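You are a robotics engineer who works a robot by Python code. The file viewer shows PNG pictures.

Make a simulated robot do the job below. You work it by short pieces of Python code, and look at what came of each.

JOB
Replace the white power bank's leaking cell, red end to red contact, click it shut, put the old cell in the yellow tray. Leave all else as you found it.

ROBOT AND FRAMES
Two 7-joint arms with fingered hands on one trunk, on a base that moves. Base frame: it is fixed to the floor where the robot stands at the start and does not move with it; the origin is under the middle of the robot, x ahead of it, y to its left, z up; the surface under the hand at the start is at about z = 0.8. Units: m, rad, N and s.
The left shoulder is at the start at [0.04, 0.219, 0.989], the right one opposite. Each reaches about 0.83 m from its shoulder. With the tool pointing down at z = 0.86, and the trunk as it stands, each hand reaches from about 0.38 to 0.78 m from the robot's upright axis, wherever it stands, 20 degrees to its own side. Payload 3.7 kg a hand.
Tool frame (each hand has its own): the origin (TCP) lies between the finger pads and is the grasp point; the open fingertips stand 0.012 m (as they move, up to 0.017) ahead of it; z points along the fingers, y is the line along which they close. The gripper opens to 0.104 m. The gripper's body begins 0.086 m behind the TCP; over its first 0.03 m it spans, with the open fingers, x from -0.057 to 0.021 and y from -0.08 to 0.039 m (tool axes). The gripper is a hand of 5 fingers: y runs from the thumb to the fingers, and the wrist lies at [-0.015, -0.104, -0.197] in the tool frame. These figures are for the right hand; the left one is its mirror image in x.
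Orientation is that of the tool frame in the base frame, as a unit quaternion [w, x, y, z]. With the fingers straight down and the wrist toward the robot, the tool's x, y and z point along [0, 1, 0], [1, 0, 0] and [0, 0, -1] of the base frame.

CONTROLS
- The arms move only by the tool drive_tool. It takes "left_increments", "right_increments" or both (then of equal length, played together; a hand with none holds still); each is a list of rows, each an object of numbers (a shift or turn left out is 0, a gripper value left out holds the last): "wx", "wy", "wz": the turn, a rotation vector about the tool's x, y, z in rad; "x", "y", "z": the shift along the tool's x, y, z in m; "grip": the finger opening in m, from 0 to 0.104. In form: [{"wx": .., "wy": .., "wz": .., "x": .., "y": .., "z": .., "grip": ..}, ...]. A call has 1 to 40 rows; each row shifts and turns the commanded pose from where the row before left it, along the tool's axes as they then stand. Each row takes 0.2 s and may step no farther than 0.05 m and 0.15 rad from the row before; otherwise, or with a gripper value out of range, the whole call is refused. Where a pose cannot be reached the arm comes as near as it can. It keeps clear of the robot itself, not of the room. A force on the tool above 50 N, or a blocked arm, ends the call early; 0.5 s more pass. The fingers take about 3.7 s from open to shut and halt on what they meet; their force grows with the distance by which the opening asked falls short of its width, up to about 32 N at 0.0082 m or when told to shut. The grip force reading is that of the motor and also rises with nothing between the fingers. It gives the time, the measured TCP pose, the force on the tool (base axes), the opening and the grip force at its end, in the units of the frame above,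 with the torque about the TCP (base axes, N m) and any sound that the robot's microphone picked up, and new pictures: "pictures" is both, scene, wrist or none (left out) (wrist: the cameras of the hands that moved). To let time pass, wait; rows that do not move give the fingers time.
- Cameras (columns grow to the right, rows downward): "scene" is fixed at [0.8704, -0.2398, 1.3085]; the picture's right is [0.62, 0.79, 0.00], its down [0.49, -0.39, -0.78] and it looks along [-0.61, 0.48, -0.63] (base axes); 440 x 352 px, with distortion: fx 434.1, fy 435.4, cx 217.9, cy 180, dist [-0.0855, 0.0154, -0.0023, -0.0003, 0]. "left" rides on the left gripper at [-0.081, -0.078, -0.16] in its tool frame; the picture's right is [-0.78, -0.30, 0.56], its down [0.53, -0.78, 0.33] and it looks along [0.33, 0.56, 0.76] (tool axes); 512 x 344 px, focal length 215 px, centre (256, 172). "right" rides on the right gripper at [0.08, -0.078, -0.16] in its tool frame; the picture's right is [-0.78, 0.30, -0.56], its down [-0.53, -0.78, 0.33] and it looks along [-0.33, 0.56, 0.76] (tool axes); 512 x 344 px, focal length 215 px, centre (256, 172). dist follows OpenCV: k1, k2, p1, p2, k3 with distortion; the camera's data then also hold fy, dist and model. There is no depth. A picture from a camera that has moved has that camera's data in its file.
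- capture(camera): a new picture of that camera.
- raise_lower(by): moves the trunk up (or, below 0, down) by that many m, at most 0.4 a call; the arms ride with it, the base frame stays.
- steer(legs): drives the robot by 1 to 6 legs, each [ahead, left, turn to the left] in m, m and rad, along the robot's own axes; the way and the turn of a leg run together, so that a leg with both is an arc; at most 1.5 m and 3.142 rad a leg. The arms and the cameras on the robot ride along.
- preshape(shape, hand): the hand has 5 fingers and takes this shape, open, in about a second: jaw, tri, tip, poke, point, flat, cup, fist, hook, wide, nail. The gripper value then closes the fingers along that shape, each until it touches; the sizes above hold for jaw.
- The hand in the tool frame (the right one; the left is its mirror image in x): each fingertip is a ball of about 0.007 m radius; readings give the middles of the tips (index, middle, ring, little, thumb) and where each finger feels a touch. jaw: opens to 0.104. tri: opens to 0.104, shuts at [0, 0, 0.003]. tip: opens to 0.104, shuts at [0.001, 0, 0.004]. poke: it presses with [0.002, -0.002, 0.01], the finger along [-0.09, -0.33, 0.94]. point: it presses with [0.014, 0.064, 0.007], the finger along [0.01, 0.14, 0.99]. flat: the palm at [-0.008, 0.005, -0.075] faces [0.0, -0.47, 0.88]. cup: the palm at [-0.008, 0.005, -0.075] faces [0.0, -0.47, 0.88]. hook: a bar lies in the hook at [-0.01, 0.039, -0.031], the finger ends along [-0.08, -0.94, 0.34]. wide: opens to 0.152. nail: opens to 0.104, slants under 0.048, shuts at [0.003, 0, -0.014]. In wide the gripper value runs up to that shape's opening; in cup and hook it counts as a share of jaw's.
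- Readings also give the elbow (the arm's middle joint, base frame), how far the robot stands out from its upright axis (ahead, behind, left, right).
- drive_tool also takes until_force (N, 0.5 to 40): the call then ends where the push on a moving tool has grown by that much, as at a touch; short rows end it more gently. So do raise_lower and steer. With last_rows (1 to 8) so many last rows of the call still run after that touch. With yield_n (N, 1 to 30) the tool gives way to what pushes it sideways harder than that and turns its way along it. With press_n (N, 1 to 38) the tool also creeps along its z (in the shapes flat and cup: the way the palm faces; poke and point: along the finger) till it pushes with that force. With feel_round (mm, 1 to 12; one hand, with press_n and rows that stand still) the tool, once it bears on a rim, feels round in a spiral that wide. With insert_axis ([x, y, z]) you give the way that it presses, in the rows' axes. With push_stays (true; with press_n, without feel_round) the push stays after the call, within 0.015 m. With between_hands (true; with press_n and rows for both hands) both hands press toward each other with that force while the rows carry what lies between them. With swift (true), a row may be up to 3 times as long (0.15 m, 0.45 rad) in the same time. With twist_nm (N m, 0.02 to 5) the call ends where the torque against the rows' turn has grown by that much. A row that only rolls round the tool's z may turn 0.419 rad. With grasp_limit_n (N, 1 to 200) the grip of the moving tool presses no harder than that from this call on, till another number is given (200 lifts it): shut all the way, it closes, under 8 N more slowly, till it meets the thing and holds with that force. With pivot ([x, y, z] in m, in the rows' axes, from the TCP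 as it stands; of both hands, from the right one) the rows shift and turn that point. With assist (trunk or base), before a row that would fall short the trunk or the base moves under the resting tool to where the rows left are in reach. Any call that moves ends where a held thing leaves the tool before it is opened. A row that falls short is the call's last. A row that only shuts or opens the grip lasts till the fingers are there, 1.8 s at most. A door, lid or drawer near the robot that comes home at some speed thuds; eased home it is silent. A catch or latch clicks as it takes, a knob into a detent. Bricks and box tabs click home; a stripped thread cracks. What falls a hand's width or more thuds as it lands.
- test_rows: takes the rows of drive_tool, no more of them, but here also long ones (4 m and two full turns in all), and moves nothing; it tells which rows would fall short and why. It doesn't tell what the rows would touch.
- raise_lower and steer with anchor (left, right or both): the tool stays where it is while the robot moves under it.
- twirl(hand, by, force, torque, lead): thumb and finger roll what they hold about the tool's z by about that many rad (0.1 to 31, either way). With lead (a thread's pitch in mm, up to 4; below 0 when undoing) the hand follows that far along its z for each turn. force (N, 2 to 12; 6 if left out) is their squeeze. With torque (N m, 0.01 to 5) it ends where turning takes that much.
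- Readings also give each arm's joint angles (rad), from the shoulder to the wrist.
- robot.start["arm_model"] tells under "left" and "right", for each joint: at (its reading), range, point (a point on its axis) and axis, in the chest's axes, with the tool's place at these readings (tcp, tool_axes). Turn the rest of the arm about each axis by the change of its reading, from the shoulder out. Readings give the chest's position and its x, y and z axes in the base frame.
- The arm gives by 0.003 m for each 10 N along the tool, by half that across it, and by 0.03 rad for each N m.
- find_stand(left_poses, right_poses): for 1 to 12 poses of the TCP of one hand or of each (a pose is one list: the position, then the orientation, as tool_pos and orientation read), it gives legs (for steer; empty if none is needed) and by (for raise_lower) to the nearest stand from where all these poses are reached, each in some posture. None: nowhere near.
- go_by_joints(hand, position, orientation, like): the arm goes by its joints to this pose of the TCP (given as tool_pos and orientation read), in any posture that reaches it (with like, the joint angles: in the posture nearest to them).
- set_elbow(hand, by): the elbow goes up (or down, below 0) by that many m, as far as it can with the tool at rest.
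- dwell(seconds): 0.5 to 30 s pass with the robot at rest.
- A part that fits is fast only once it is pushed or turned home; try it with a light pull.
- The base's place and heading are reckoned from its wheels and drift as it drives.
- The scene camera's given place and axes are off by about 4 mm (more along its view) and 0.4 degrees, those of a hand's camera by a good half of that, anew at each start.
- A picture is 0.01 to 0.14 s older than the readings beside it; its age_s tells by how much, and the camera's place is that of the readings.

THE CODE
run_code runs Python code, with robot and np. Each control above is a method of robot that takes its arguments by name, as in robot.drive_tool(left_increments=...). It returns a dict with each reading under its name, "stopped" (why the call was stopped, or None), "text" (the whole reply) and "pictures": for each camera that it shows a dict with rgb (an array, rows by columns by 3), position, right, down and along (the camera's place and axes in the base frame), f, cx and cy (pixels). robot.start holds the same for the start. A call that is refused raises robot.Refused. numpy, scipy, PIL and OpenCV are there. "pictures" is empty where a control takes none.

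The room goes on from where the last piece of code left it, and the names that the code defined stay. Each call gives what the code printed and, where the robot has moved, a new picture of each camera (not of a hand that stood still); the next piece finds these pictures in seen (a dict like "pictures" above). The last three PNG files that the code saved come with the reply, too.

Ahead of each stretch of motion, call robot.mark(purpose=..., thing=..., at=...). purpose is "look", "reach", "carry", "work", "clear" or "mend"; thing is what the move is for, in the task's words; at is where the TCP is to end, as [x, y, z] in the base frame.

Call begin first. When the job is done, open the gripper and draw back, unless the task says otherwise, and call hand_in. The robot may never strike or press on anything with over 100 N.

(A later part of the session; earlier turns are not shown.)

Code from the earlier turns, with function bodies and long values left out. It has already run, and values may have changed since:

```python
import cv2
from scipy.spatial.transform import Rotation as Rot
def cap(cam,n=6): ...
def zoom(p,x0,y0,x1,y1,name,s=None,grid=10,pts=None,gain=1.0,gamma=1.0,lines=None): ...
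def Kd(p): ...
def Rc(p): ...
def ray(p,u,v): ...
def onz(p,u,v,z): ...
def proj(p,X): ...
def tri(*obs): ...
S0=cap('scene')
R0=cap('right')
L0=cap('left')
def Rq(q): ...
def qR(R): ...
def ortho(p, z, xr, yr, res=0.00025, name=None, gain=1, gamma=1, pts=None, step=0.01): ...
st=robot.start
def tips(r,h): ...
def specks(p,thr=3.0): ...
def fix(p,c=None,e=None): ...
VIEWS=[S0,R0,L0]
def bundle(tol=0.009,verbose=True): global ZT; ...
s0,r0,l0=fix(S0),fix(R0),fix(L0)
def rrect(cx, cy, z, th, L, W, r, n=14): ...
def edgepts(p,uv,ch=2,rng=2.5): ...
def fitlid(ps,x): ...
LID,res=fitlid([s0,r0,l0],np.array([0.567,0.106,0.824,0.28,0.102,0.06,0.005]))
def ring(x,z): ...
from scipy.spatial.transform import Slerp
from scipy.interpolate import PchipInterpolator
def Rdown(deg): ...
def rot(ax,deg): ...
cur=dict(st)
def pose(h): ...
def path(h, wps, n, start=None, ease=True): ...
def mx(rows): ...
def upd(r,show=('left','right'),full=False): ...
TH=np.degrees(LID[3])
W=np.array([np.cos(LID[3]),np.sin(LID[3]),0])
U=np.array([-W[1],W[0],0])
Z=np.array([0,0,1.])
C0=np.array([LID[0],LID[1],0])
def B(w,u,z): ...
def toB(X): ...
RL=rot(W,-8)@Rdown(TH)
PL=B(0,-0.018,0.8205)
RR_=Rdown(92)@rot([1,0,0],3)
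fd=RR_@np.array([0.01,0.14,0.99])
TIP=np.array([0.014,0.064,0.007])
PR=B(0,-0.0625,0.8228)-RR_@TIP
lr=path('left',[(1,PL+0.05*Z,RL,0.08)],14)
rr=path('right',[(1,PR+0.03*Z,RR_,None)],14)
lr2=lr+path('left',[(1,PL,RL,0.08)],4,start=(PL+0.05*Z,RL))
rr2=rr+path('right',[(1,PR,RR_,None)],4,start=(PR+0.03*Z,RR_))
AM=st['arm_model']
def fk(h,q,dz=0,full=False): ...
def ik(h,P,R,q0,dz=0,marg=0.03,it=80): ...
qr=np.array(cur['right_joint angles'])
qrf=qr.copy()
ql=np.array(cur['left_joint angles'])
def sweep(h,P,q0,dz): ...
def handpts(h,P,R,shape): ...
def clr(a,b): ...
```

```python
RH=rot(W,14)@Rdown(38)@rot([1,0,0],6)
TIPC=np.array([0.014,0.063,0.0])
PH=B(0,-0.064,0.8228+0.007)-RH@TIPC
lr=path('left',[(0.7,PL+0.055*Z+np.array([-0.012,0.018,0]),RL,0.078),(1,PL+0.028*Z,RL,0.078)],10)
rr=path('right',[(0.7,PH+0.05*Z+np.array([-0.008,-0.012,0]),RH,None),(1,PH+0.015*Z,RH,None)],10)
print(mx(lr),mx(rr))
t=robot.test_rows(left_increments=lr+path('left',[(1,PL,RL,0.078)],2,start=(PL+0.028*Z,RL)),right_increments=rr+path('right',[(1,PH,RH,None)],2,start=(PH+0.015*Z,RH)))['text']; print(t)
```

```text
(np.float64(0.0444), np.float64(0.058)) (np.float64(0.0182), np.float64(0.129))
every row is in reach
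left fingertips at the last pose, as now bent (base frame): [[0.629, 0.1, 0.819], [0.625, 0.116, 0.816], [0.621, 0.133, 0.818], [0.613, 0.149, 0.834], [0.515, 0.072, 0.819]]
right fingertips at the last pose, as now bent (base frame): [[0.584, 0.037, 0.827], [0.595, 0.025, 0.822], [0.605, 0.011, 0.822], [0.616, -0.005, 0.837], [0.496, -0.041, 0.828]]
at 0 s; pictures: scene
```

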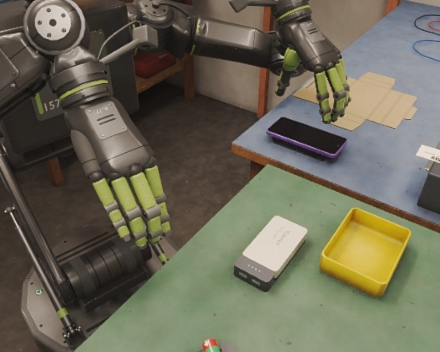

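```python
robot.mark(purpose='reach',thing="white power bank's lid (left hand) and its body (right finger)",at=PL.tolist())
upd(robot.preshape(shape='point',hand='right'),show=('right',))
R1=cap('right');R1['cam']='right'
r=upd(robot.drive_tool(left_increments=lr,right_increments=rr))
def capv(cam,n=5,add=False):
    p=cap(cam,n);p['cam']=cam
    if add: VIEWS.append(p)
    return p
S2=capv('scene');R2=capv('right',add=True);L2=capv('left',add=True)
print('left tips',toB(tips(cur,'left')));print('right tips',toB(tips(cur,'right')))
zoom(R1,210,100,330,220,'a.png')
```

```text
t: 1.6
right_tool_pos: [0.4861, -0.0767, 0.9442]
right_orientation: [0.0, 0.707, 0.707, -0.001]
right_wrist_force: [0.6, -0.8, -0.1]
right_moment: [-0.01, 0.0, -0.02]
right_gripper_width: 0.0001
right_grasp_force: 0.2
right_shape: point
right_fingertips: [[0.015, 0.0673, -0.0022], [-0.0091, -0.0067, -0.054], [-0.0255, -0.0108, -0.0588], [-0.0368, -0.0106, -0.0624], [0.0196, 0.0331, -0.0278]]
right_joint angles: [1.63, 0.485, -1.121, 1.873, -2.032, 1.845, -1.937]
trunk travel left (down, up): [-0.226, 0.245]
t: 4.8
left_tool_pos: [0.5703, 0.0894, 0.8514]
left_orientation: [0.056, 0.595, 0.801, -0.038]
left_wrist_force: [0.6, 0.4, 0.3]
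left_moment: [0.01, -0.01, -0.02]
left_gripper_width: 0.0779
left_grasp_force: 0.1
left_shape: jaw
left_fingertips: [[-0.0061, 0.0466, 0.0036], [0.011, 0.0459, 0.0039], [0.027, 0.0469, -0.0004], [0.0429, 0.0466, -0.0139], [-0.0005, -0.0456, 0.0036]]
left_joint angles: [1.316, 0.426, -1.038, 1.686, 0.728, -1.738, 1.29]
right_tool_pos: [0.543, -0.0048, 0.845]
right_orientation: [-0.105, 0.432, 0.895, 0.042]
right_wrist_force: [-0.5, 0.2, 0.1]
right_moment: [0.0, -0.03, 0.03]
right_gripper_width: 0.0962
right_grasp_force: 0.0
right_shape: point
right_fingertips: [[0.0142, 0.062, -0.0007], [-0.0088, -0.0065, -0.0569], [-0.0249, -0.0084, -0.0625], [-0.0371, -0.0102, -0.0665], [0.0176, 0.0308, -0.027]]
right_joint angles: [1.381, 0.438, -1.127, 1.515, -1.799, 1.25, -2.737]
left joints allow a turn about the tool's z of: [2.618, -1.745]
right joints allow a turn about the tool's z of: [2.269, -0.175]
trunk travel left (down, up): [-0.226, 0.245]
left tips [[ 0.0455 -0.0253  0.8489]
 [ 0.0448 -0.0084  0.8463]
 [ 0.0458  0.008   0.8484]
 [ 0.0453  0.0256  0.8597]
 [-0.0467 -0.02    0.8476]]
right tips [[-0.0018 -0.0655  0.8479]
 [-0.0515 -0.1232  0.8986]
 [-0.0469 -0.1397  0.9005]
 [-0.0438 -0.1522  0.9016]
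 [-0.0294 -0.0794  0.8748]]
at 5 s; pictures: scene, right, left, a.png
```

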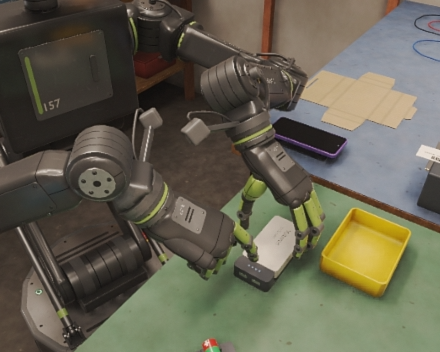

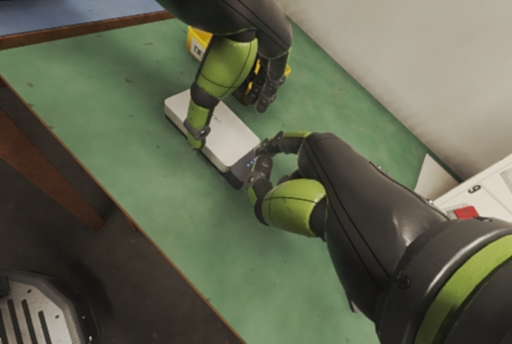

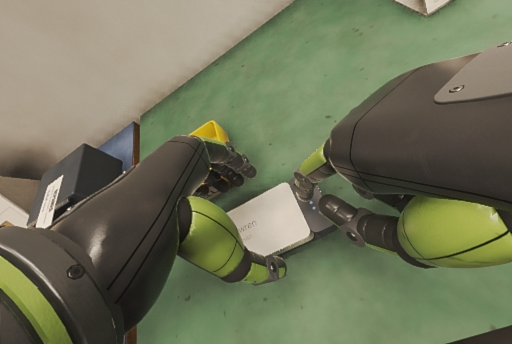

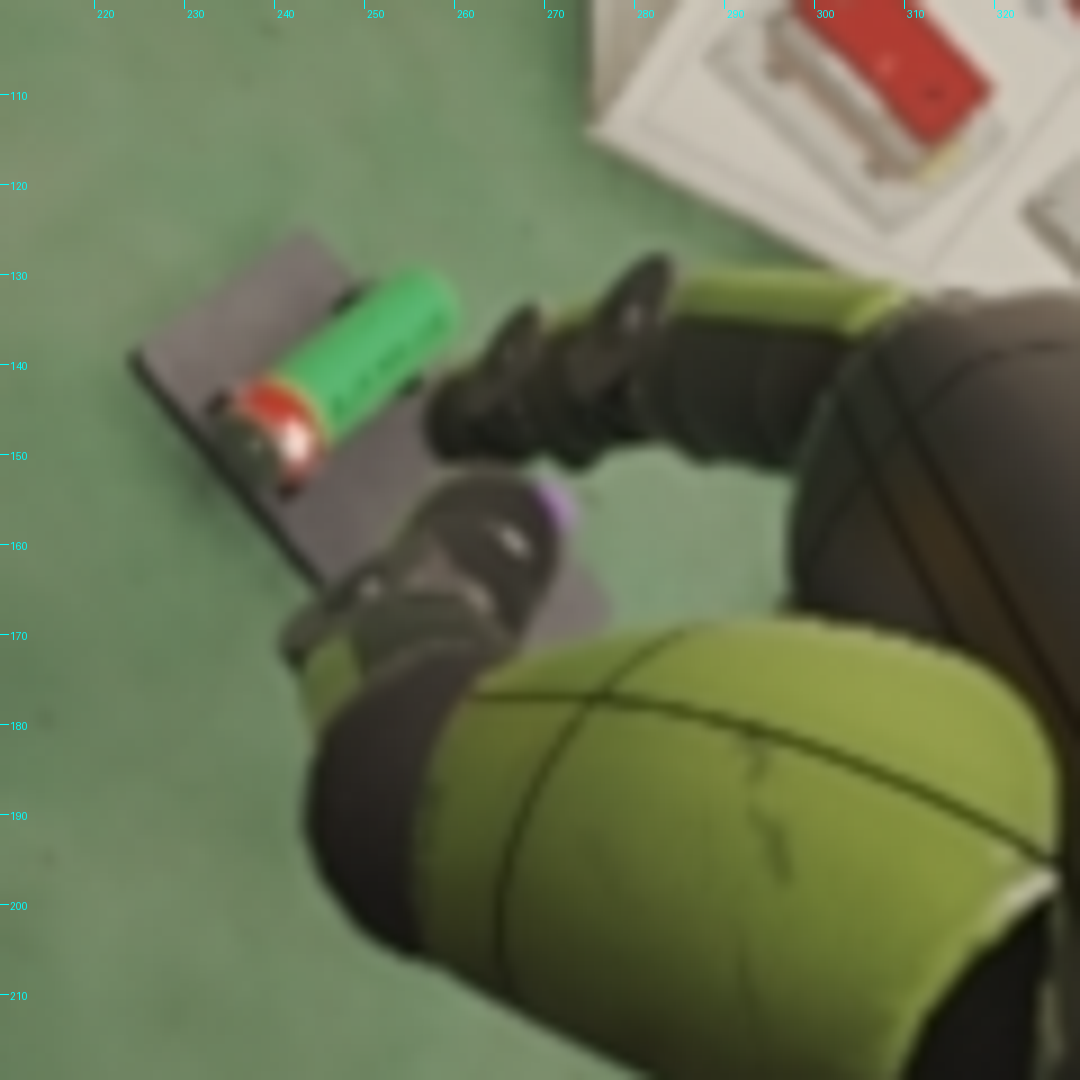

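```python
print(cur['chest position'],cur['chest axes'],cur['robot x, y, heading'],PL,PH)
bundle(0.005)
s0,r0,l0,r2,l2,s2=map(fix,(S0,R0,L0,R2,L2,S2))
LID,res=fitlid([s0,r0,l0],LID); print(LID,res,np.degrees(LID[3]))
zoom(r2,150,60,310,210,'a.png',lines=[proj(r2,ring(LID,z)) for z in (LID[2],)],pts=np.r_[proj(r2,tips(cur,'left')),proj(r2,tips(cur,'right'))],gamma=0.7)
zoom(l2,200,120,360,290,'b.png',lines=[proj(l2,ring(LID,z)) for z in (LID[2],)],pts=np.r_[proj(l2,tips(cur,'left')),proj(l2,tips(cur,'right'))],gamma=0.7)
```

```text
[0.0014, 0.0006, 0.9883] [[1.0, 0.0, -0.0023], [0.0, 1.0, 0.0], [0.0023, 0.0, 1.0]] [-0.0046, 0.0051, 0.005] [0.5711 0.0906 0.8205] [ 0.5437 -0.0036  0.8275]
{'scene': array([-0.0028, -0.0022, -0.0061,  0.    ,  0.0038,  0.0037]), 'left': array([ 0.0052, -0.0028, -0.0006,  0.0036, -0.002 ,  0.0044]), 'right': array([ 0.0011, -0.0003, -0.0028, -0.0013,  0.0044,  0.0074])} ZT 0.7991263466262704 +- 0.0006499216564510665 31
[(19, 0.05), (17, 0.08), (21, 0.06), (21, 0.05), (22, 0.07)]
[[0.6, 0.5], [0.2, 0.9], [0.0, -0.1], [-0.3, -0.1], [1.2, 1.4], [-0.9, 0.2], [-0.9, 0.7], [-0.5, 0.6], [-0.6, 0.3], [-0.3, 0.6], [-0.3, 0.7], [-1.9, -2.1], [-0.1, 0.2], [0.6, -0.8], [0.7, 0.6], [1.0, -2.9]]
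[0.5651 0.1077 0.823  0.2925 0.1047 0.0609 0.0067] 0.10180274869146941 16.758911850713005
at 5 s; pictures: a.png, b.png
```

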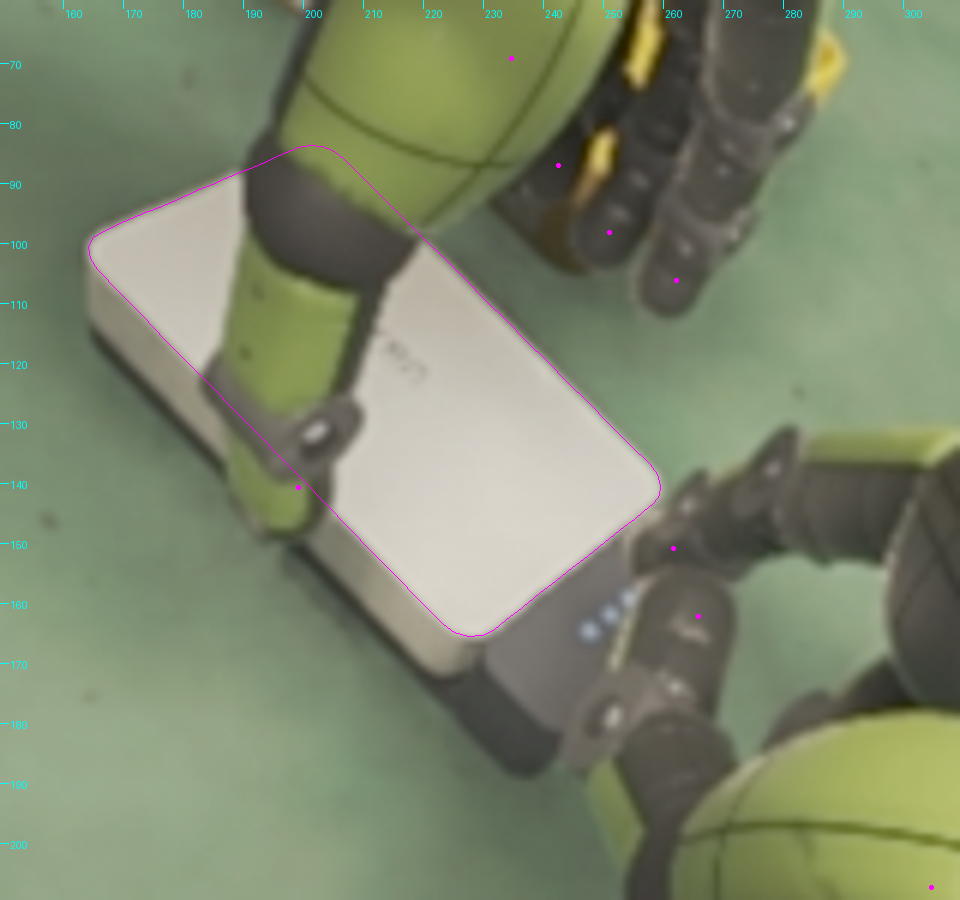

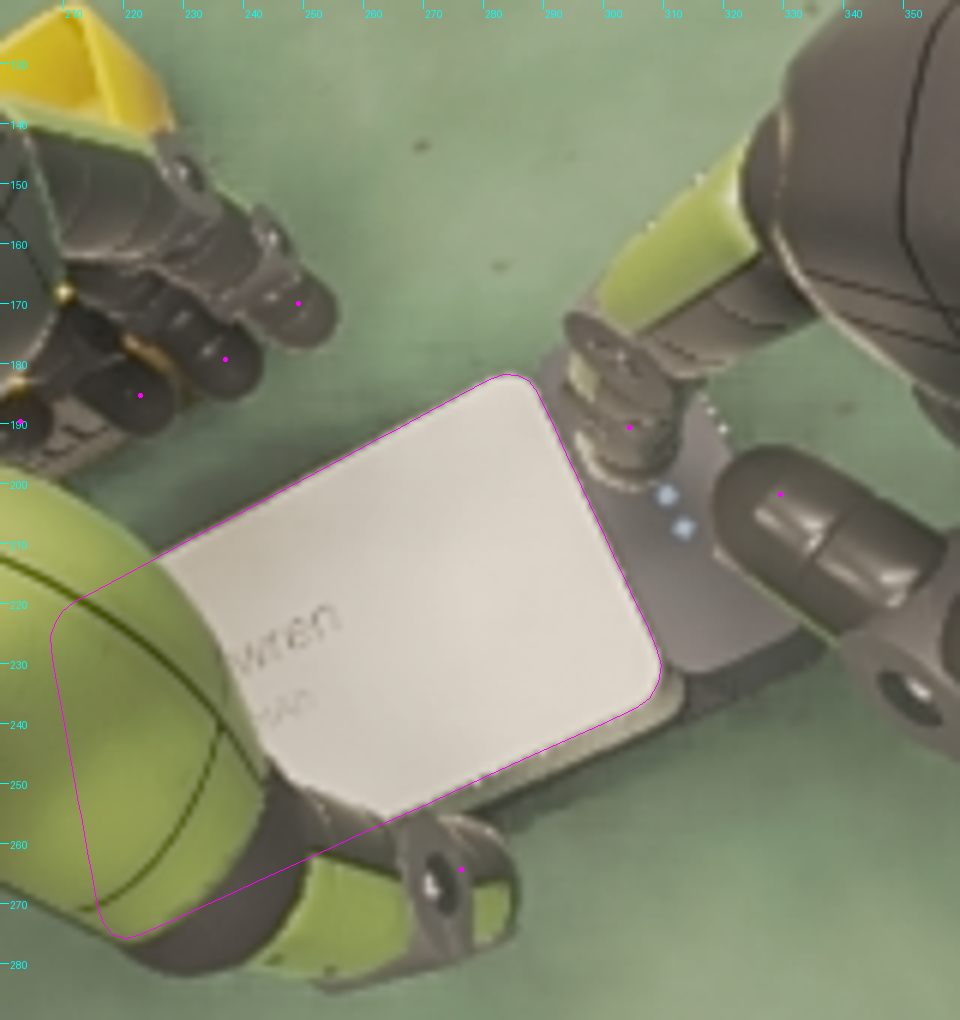

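```python
TH=np.degrees(LID[3]); W=np.array([np.cos(LID[3]),np.sin(LID[3]),0]); U=np.array([-W[1],W[0],0]); C0=np.array([LID[0],LID[1],0]); LID0=LID.copy()
RL=rot(W,-8)@Rdown(TH); PL=B(0,-0.018,0.8187)
PH=B(0,-0.0645,0.823+0.007)-RH@np.array(cur['right_fingertips'][0])
robot.mark(purpose='reach',thing="white power bank's lid (left hand) and its body (right finger)",at=PL.tolist())
r=robot.drive_tool(left_increments=path('left',[(1,PL,RL,0.072)],5),right_increments=path('right',[(1,PH+0.003*Z,RH,None)],5)); cur.update(r)
print(r['stopped'],toB(pose('left')[0]),r['left_wrist_force'],r['right_wrist_force']);print('left tips',toB(tips(cur,'left')));print('right tips',toB(tips(cur,'right'))[0])
robot.mark(purpose='work',thing="white power bank's body, held down",at=PH.tolist())
r=upd(robot.drive_tool(right_increments=[{}]*5,press_n=16,push_stays=True,insert_axis=(pose('right')[1].T@-Z).tolist()))
print('right tips',toB(tips(cur,'right'))[0])
```

```text
None [-0.0001 -0.0176  0.817 ] [0.0, -0.9, 0.3] [-0.2, 0.1, 0.8]
left tips [[ 0.0429 -0.0235  0.8135]
 [ 0.0429 -0.0077  0.8113]
 [ 0.0436  0.0084  0.813 ]
 [ 0.045   0.0269  0.8238]
 [-0.0438 -0.0177  0.8146]]
right tips [-0.0008 -0.0627  0.8328]
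t: 7.8
left_tool_pos: [0.571, 0.0892, 0.8188]
left_orientation: [0.055, 0.596, 0.8, -0.044]
left_wrist_force: [0.2, -0.6, 0.8]
left_mean force: [-0.12, 0.03, -0.04]
left_moment: [0.01, 0.03, 0.01]
left_gripper_width: 0.0721
left_grasp_force: 0.0
left_shape: jaw
left_fingertips: [[-0.0052, 0.043, 0.004], [0.0107, 0.043, 0.0039], [0.0264, 0.0437, 0.0], [0.0432, 0.0449, -0.0133], [0.0002, -0.0437, 0.0027]]
left_joint angles: [1.265, 0.449, -1.079, 1.689, 0.707, -1.674, 1.312]
right_tool_pos: [0.5443, -0.0023, 0.8225]
right_orientation: [-0.099, 0.426, 0.897, 0.064]
right_wrist_force: [-2.5, -2.3, 13.1]
right_mean force: [-1.43, -2.02, 8.73]
right_still pressing with: 16
right_moment: [0.72, -0.59, -0.01]
right_gripper_width: 0.0
right_grasp_force: 0.1
right_shape: point
right_fingertips: [[0.0158, 0.065, -0.0006], [-0.0088, -0.0065, -0.0569], [-0.0249, -0.0084, -0.0625], [-0.0371, -0.0102, -0.0665], [0.0176, 0.0308, -0.027]]
right_touch: [[0.0129, 0.0701, 0.0041], -, -, -, -]
right_joint angles: [1.321, 0.456, -1.134, 1.531, -1.831, 1.168, -2.761]
right joints allow a turn about the tool's z of: [2.269, -0.175]
trunk travel left (down, up): [-0.226, 0.245]
right tips [ 0.0026 -0.0607  0.8287]
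at 8 s; pictures: scene, right, left
```

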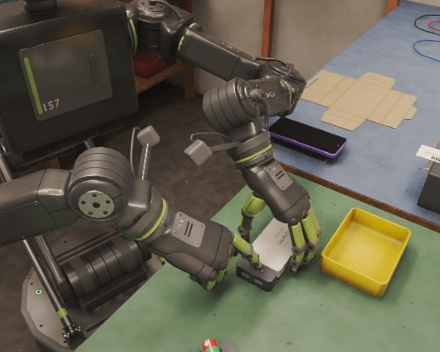

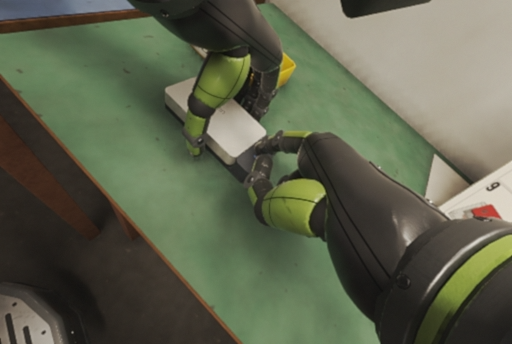

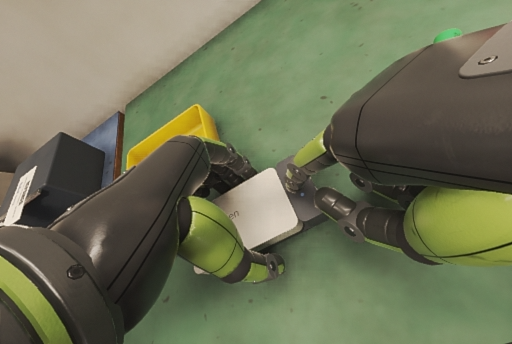

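```python
L3=capv('left');R3=capv('right');S3=capv('scene'); l3,r3,s3=map(fix,(L3,R3,S3))
zoom(l3,230,130,350,250,'a.png',lines=[proj(l3,ring(LID,LID[2]))],gamma=0.7)
zoom(r3,200,100,310,210,'b.png',lines=[proj(r3,ring(LID,LID[2]))],gamma=0.7)
zoom(s3,220,200,330,310,'c.png',lines=[proj(s3,ring(LID,LID[2]))],gamma=0.7)
r=robot.capture(camera='scene'); print(r['text'])
```

```text
taken
at 8 s; pictures: a.png, b.png, c.png
```

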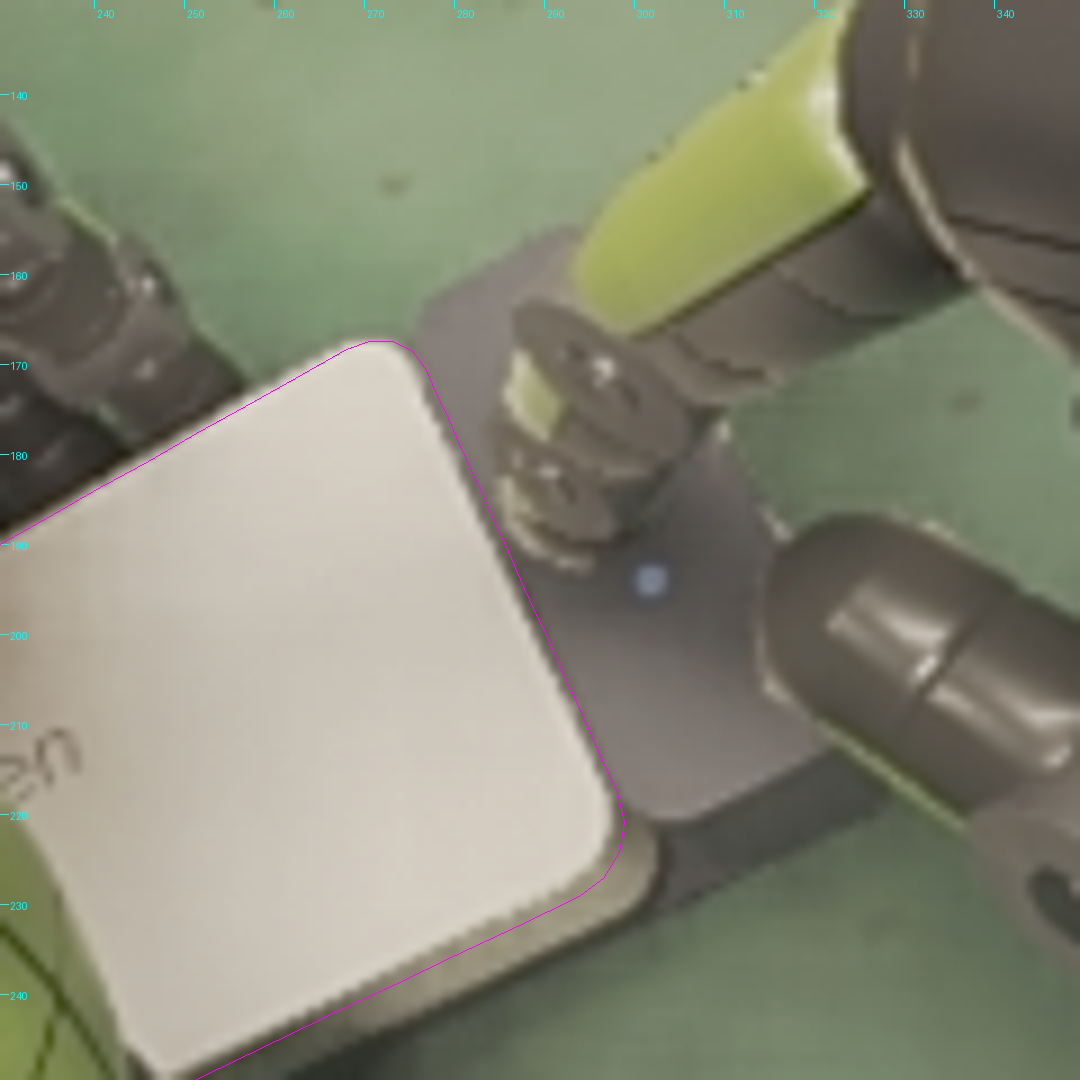

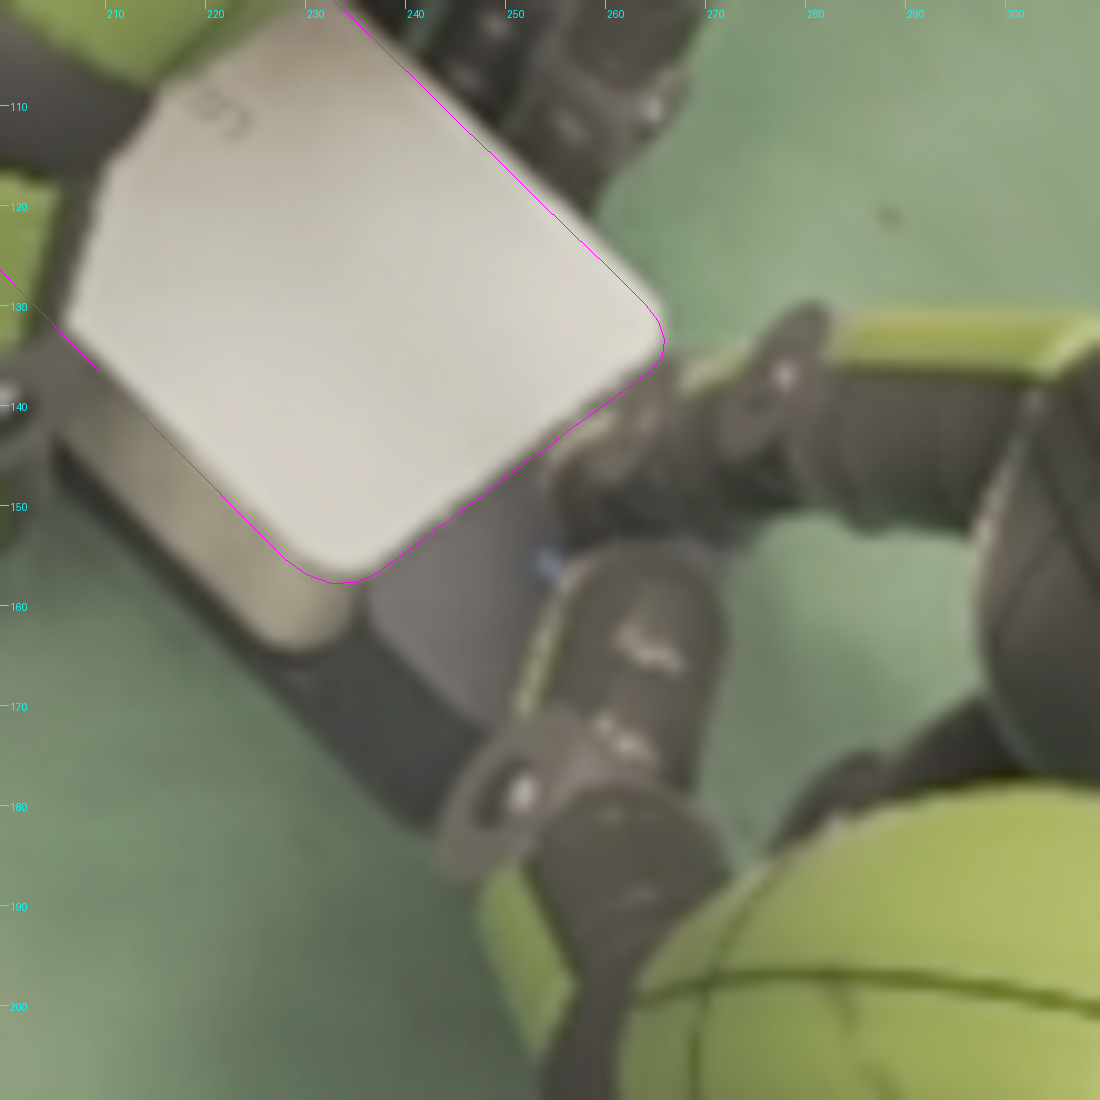

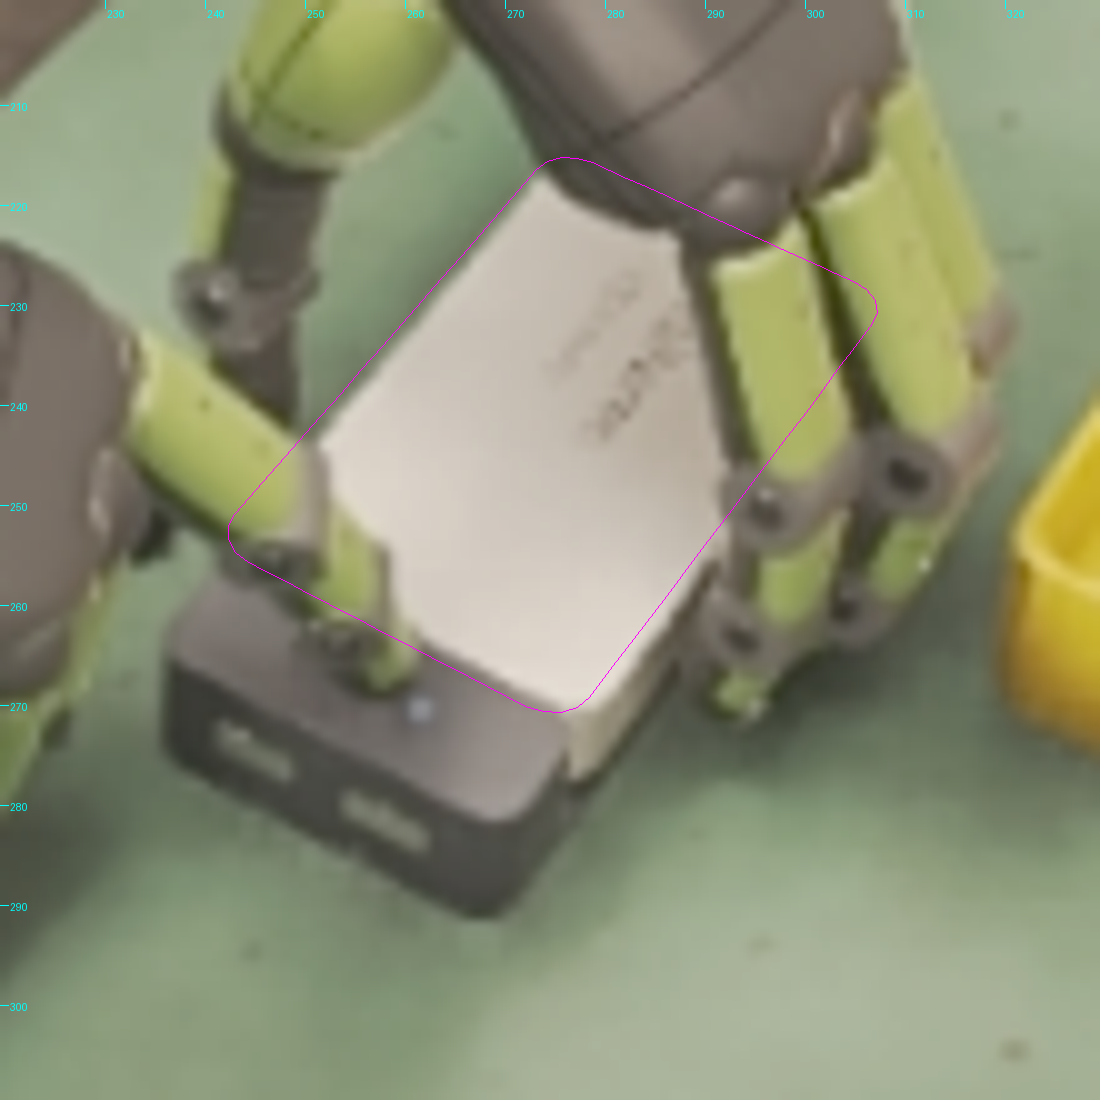

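```python
def step(h,d,n=1,grip=None):
    v=pose(h)[1].T@np.array(d,float)/n; row=dict(x=float(v[0]),y=float(v[1]),z=float(v[2]))
    if grip is not None: row['grip']=grip
    return [dict(row) for _ in range(n)]
robot.mark(purpose='work',thing="white power bank's lid, pulled off",at=(PL+0.03*Z).tolist())
r=upd(robot.drive_tool(left_increments=step('left',0.0012*W,1,0.066)+[{'grip':0.049}],grasp_limit_n=25))
PG,RG=pose('left'); print(toB(PG),toB(tips(cur,'left')))
L4=capv('left');R4=capv('right');S4=capv('scene')
```

```text
t: 10.0
left_tool_pos: [0.5722, 0.0914, 0.8187]
left_orientation: [0.055, 0.597, 0.799, -0.043]
left_wrist_force: [-1.3, -0.5, 1.2]
left_moment: [-0.04, 0.04, -0.1]
left_gripper_width: 0.0535
left_grasp_force: 16.6
left_shape: jaw
left_fingertips: [[-0.0066, 0.0348, 0.0033], [0.011, 0.0359, 0.0043], [0.0283, 0.0355, -0.0003], [0.0431, 0.0344, -0.0129], [0.0003, -0.0342, 0.0027]]
left_touch: [[-0.0054, 0.0308, 0.0037], [0.0112, 0.0309, 0.004], [0.0275, 0.0305, -0.0007], [0.0428, 0.0299, -0.0115], [-0.0009, -0.0302, 0.0034]]
left_joint angles: [1.267, 0.449, -1.075, 1.681, 0.709, -1.665, 1.304]
right_tool_pos: [0.5446, -0.0019, 0.8231]
right_orientation: [-0.098, 0.423, 0.898, 0.069]
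right_wrist_force: [-0.7, 1.4, 15.3]
right_still pressing with: 16
right_moment: [0.83, -0.72, 0.05]
right_gripper_width: 0.0
right_grasp_force: 0.0
right_shape: point
right_fingertips: [[0.0141, 0.0642, -0.0011], [-0.0088, -0.0065, -0.0569], [-0.0249, -0.0084, -0.0625], [-0.0371, -0.0102, -0.0665], [0.0176, 0.0308, -0.027]]
right_touch: [[0.0109, 0.0684, 0.0049], -, -, -, -]
right_joint angles: [1.316, 0.457, -1.133, 1.532, -1.833, 1.155, -2.766]
left joints allow a turn about the tool's z of: [2.618, -1.92]
trunk travel left (down, up): [-0.226, 0.245]
[ 0.0021 -0.0177  0.8187] [[ 0.0368 -0.0249  0.8162]
 [ 0.038  -0.0076  0.8128]
 [ 0.0377  0.0102  0.8149]
 [ 0.0367  0.0266  0.8254]
 [-0.0321 -0.0176  0.8161]]
at 10 s; pictures: scene, left
```

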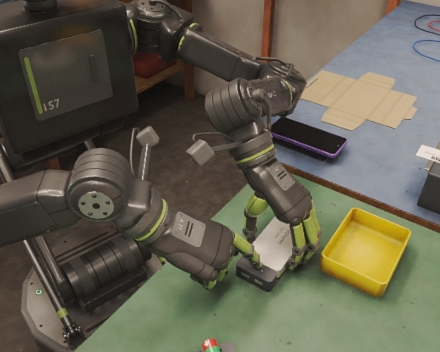

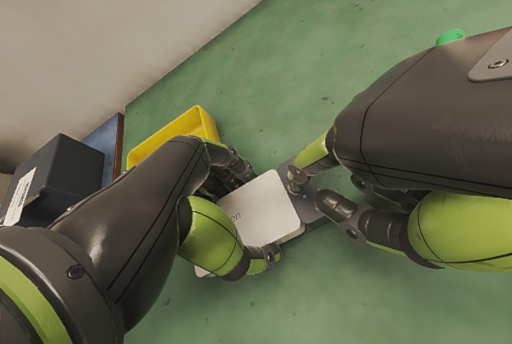

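```python
r=upd(robot.drive_tool(left_increments=step('left',0.008*Z,6,0.044),until_force=14))
print(toB(pose('left')[0]))
R5=capv('right',3);S5=capv('scene',3)
zoom(fix(R5),150,60,310,210,'b.png',gamma=0.7)
zoom(fix(S5),220,200,330,310,'c.png',gamma=0.7)
```

```text
t: 12.2
left_tool_pos: [0.5729, 0.0906, 0.8256]
left_orientation: [0.056, 0.595, 0.801, -0.043]
left_wrist_force: [-0.5, 1.3, 0.2]
left_moment: [-0.02, 0.0, -0.04]
left_gripper_width: 0.0499
left_grasp_force: 22.7
left_shape: jaw
left_fingertips: [[-0.0066, 0.0348, 0.0033], [0.0107, 0.035, 0.0038], [0.0266, 0.0352, 0.0009], [0.043, 0.0332, -0.0116], [0.0008, -0.0338, 0.0016]]
left_touch: [[-0.0064, 0.0306, 0.0041], [0.0112, 0.0301, 0.0042], [0.0272, 0.0305, 0.0004], [0.0431, 0.0288, -0.012], [0.0, -0.029, 0.0025]]
left_joint angles: [1.278, 0.442, -1.07, 1.674, 0.714, -1.677, 1.3]
right_tool_pos: [0.5464, -0.001, 0.8232]
right_orientation: [-0.097, 0.424, 0.898, 0.071]
right_wrist_force: [-0.3, 0.7, 16.4]
right_still pressing with: 16
right_moment: [0.88, -0.75, -0.03]
right_gripper_width: 0.0
right_grasp_force: 0.1
right_shape: point
right_fingertips: [[0.014, 0.0632, -0.0005], [-0.0088, -0.0065, -0.0569], [-0.0249, -0.0084, -0.0625], [-0.0371, -0.0102, -0.0665], [0.0176, 0.0308, -0.027]]
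right_touch: [[0.01, 0.0682, 0.0052], -, -, -, -]
right_joint angles: [1.318, 0.457, -1.133, 1.534, -1.836, 1.154, -2.759]
left joints allow a turn about the tool's z of: [2.618, -1.92]
trunk travel left (down, up): [-0.226, 0.245]
heard: pop
[ 0.0025 -0.0186  0.8256]
at 12 s; pictures: scene, left, b.png, c.png
```

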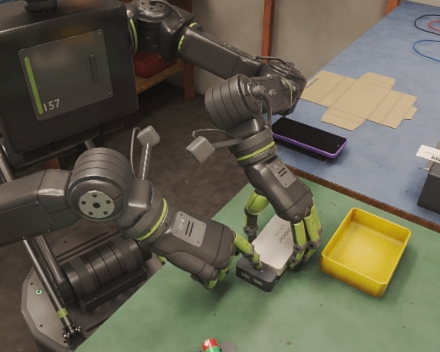

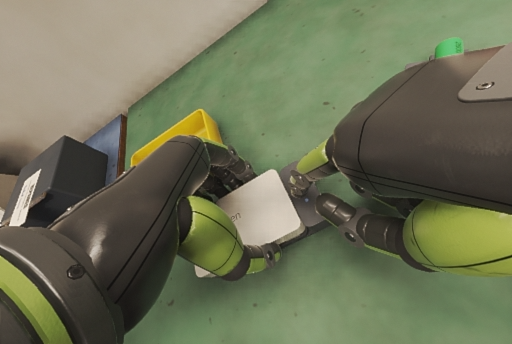

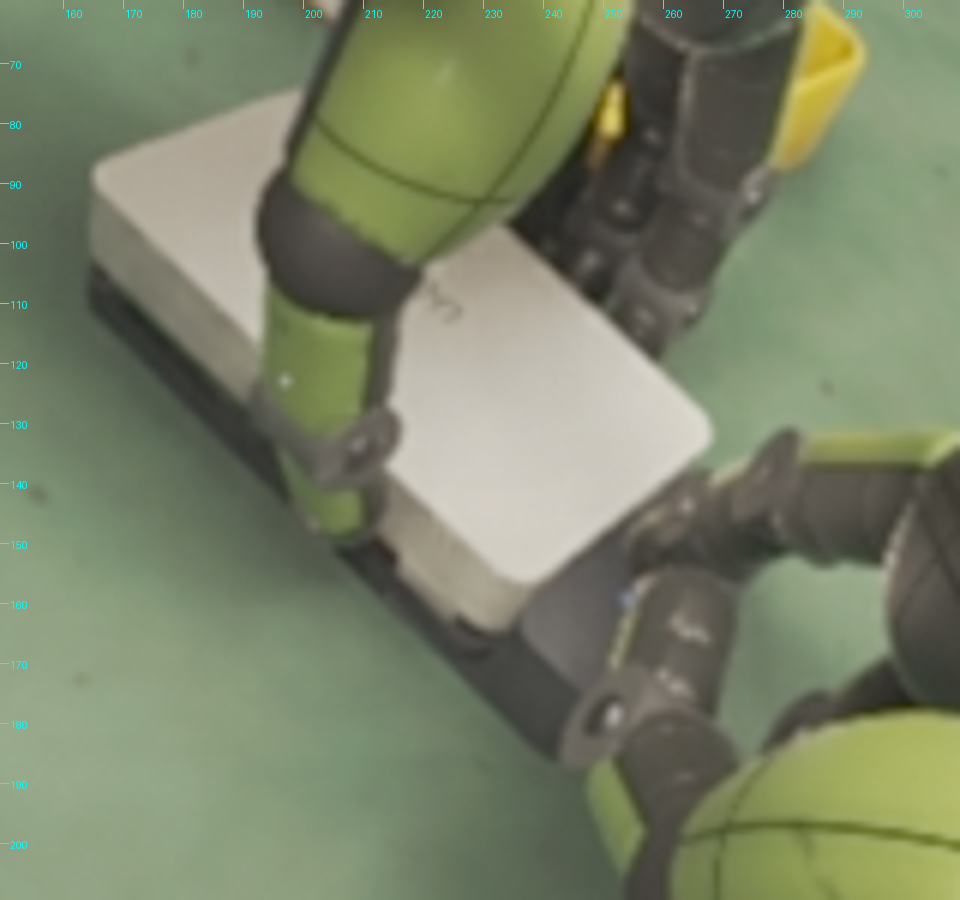

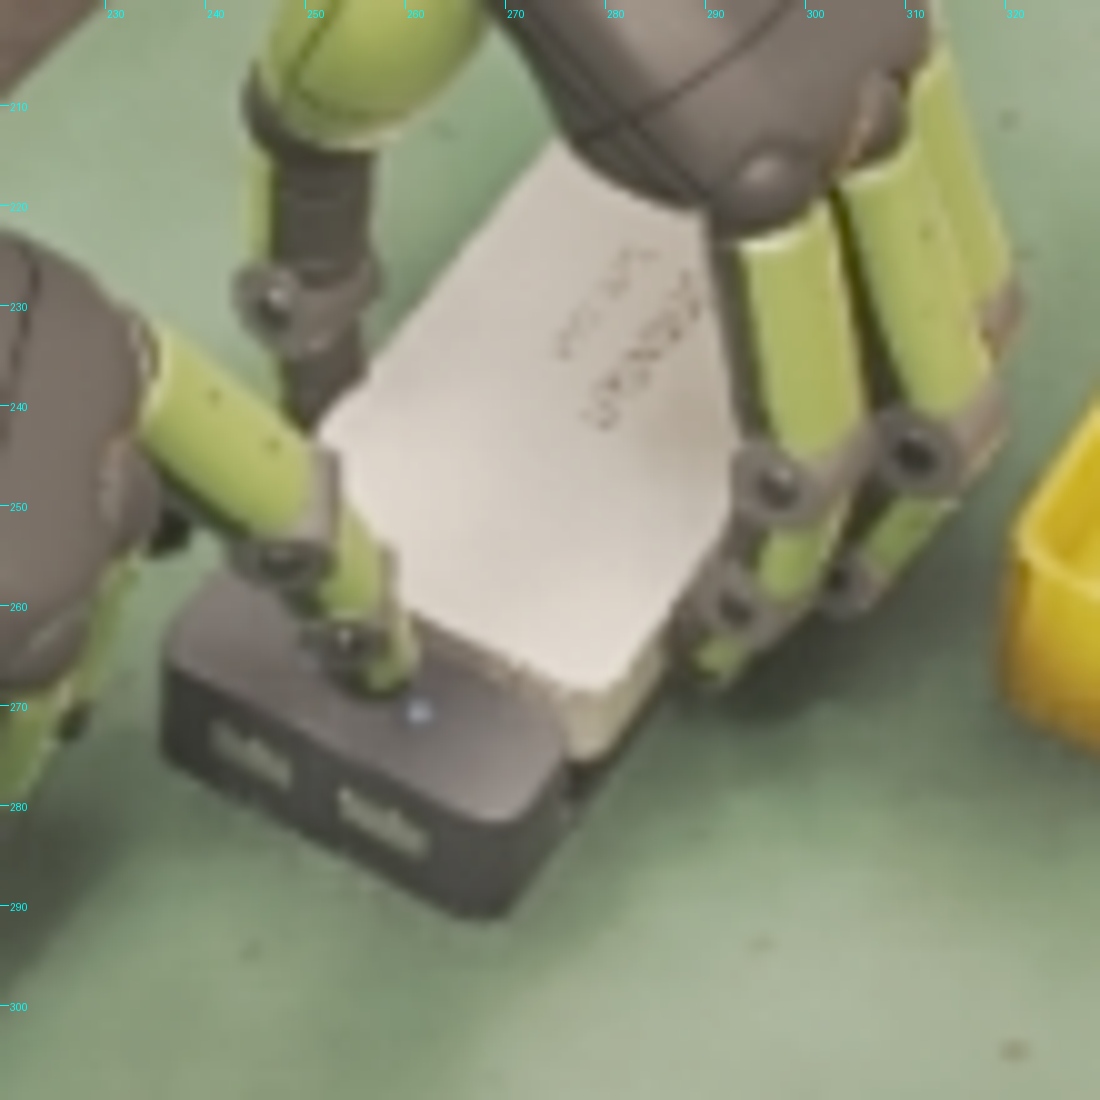

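```python
L5=capv('left')
p,R=pose('left'); PA=B(-0.06,0.055,0.89)
rows=path('left',[(0.3,p+0.018*Z+0.0012*U,R,None),(0.52,p+0.045*Z+0.012*U-0.006*W,R,None),(1,PA,R,None)],11)
print(mx(rows),robot.test_rows(left_increments=rows)['text'])
robot.mark(purpose='carry',thing="white power bank's lid",at=PA.tolist())
r=upd(robot.drive_tool(left_increments=rows))
L6=capv('left');R6=capv('right');S6=capv('scene')
zoom(fix(R6),150,70,290,200,'b.png',gamma=0.7)
zoom(fix(S6),220,200,330,310,'c.png',gamma=0.7)
uv=proj(fix(L6),B(0,-0.01,0.81))[0].astype(int); zoom(fix(L6),uv[0]-70,uv[1]-70,uv[0]+70,uv[1]+70,'a.png',gamma=0.7)
```

```text
(np.float64(0.0187), np.float64(0.0)) every row is in reach
left fingertips at the last pose, as now bent (base frame): [[0.527, 0.147, 0.886], [0.522, 0.163, 0.883], [0.517, 0.179, 0.885], [0.511, 0.195, 0.895], [0.459, 0.133, 0.886]]
t: 14.9
left_tool_pos: [0.4895, 0.1435, 0.8891]
left_orientation: [0.057, 0.595, 0.801, -0.043]
left_wrist_force: [0.6, -0.4, 0.0]
left_moment: [0.01, -0.03, 0.01]
left_gripper_width: 0.0496
left_grasp_force: 22.5
left_shape: jaw
left_fingertips: [[-0.0067, 0.0362, 0.0037], [0.0109, 0.0358, 0.0046], [0.0266, 0.0352, 0.0009], [0.0426, 0.0314, -0.0119], [0.0005, -0.0323, 0.003]]
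left_touch: [[-0.0062, 0.0328, 0.0041], [0.0113, 0.0309, 0.0039], [0.0265, 0.0299, -0.0003], -, [0.0006, -0.0291, 0.0035]]
left_joint angles: [1.447, 0.7, -1.089, 2.03, 0.995, -1.805, 1.447]
right_tool_pos: [0.5467, -0.0009, 0.8233]
right_orientation: [-0.097, 0.427, 0.896, 0.07]
right_wrist_force: [2.6, -0.6, 16.0]
right_still pressing with: 16
right_moment: [0.85, -0.74, -0.06]
right_gripper_width: 0.096
right_grasp_force: 0.1
right_shape: point
right_fingertips: [[0.014, 0.062, -0.0005], [-0.0088, -0.0065, -0.0569], [-0.0249, -0.0084, -0.0625], [-0.0371, -0.0102, -0.0665], [0.0176, 0.0308, -0.027]]
right_touch: [[0.0108, 0.0677, 0.0042], -, -, -, -]
right_joint angles: [1.316, 0.457, -1.133, 1.534, -1.838, 1.154, -2.758]
left joints allow a turn about the tool's z of: [4.014, -2.269]
trunk travel left (down, up): [-0.226, 0.245]
at 15 s; pictures: scene, right, left, b.png, c.png, a.png
```

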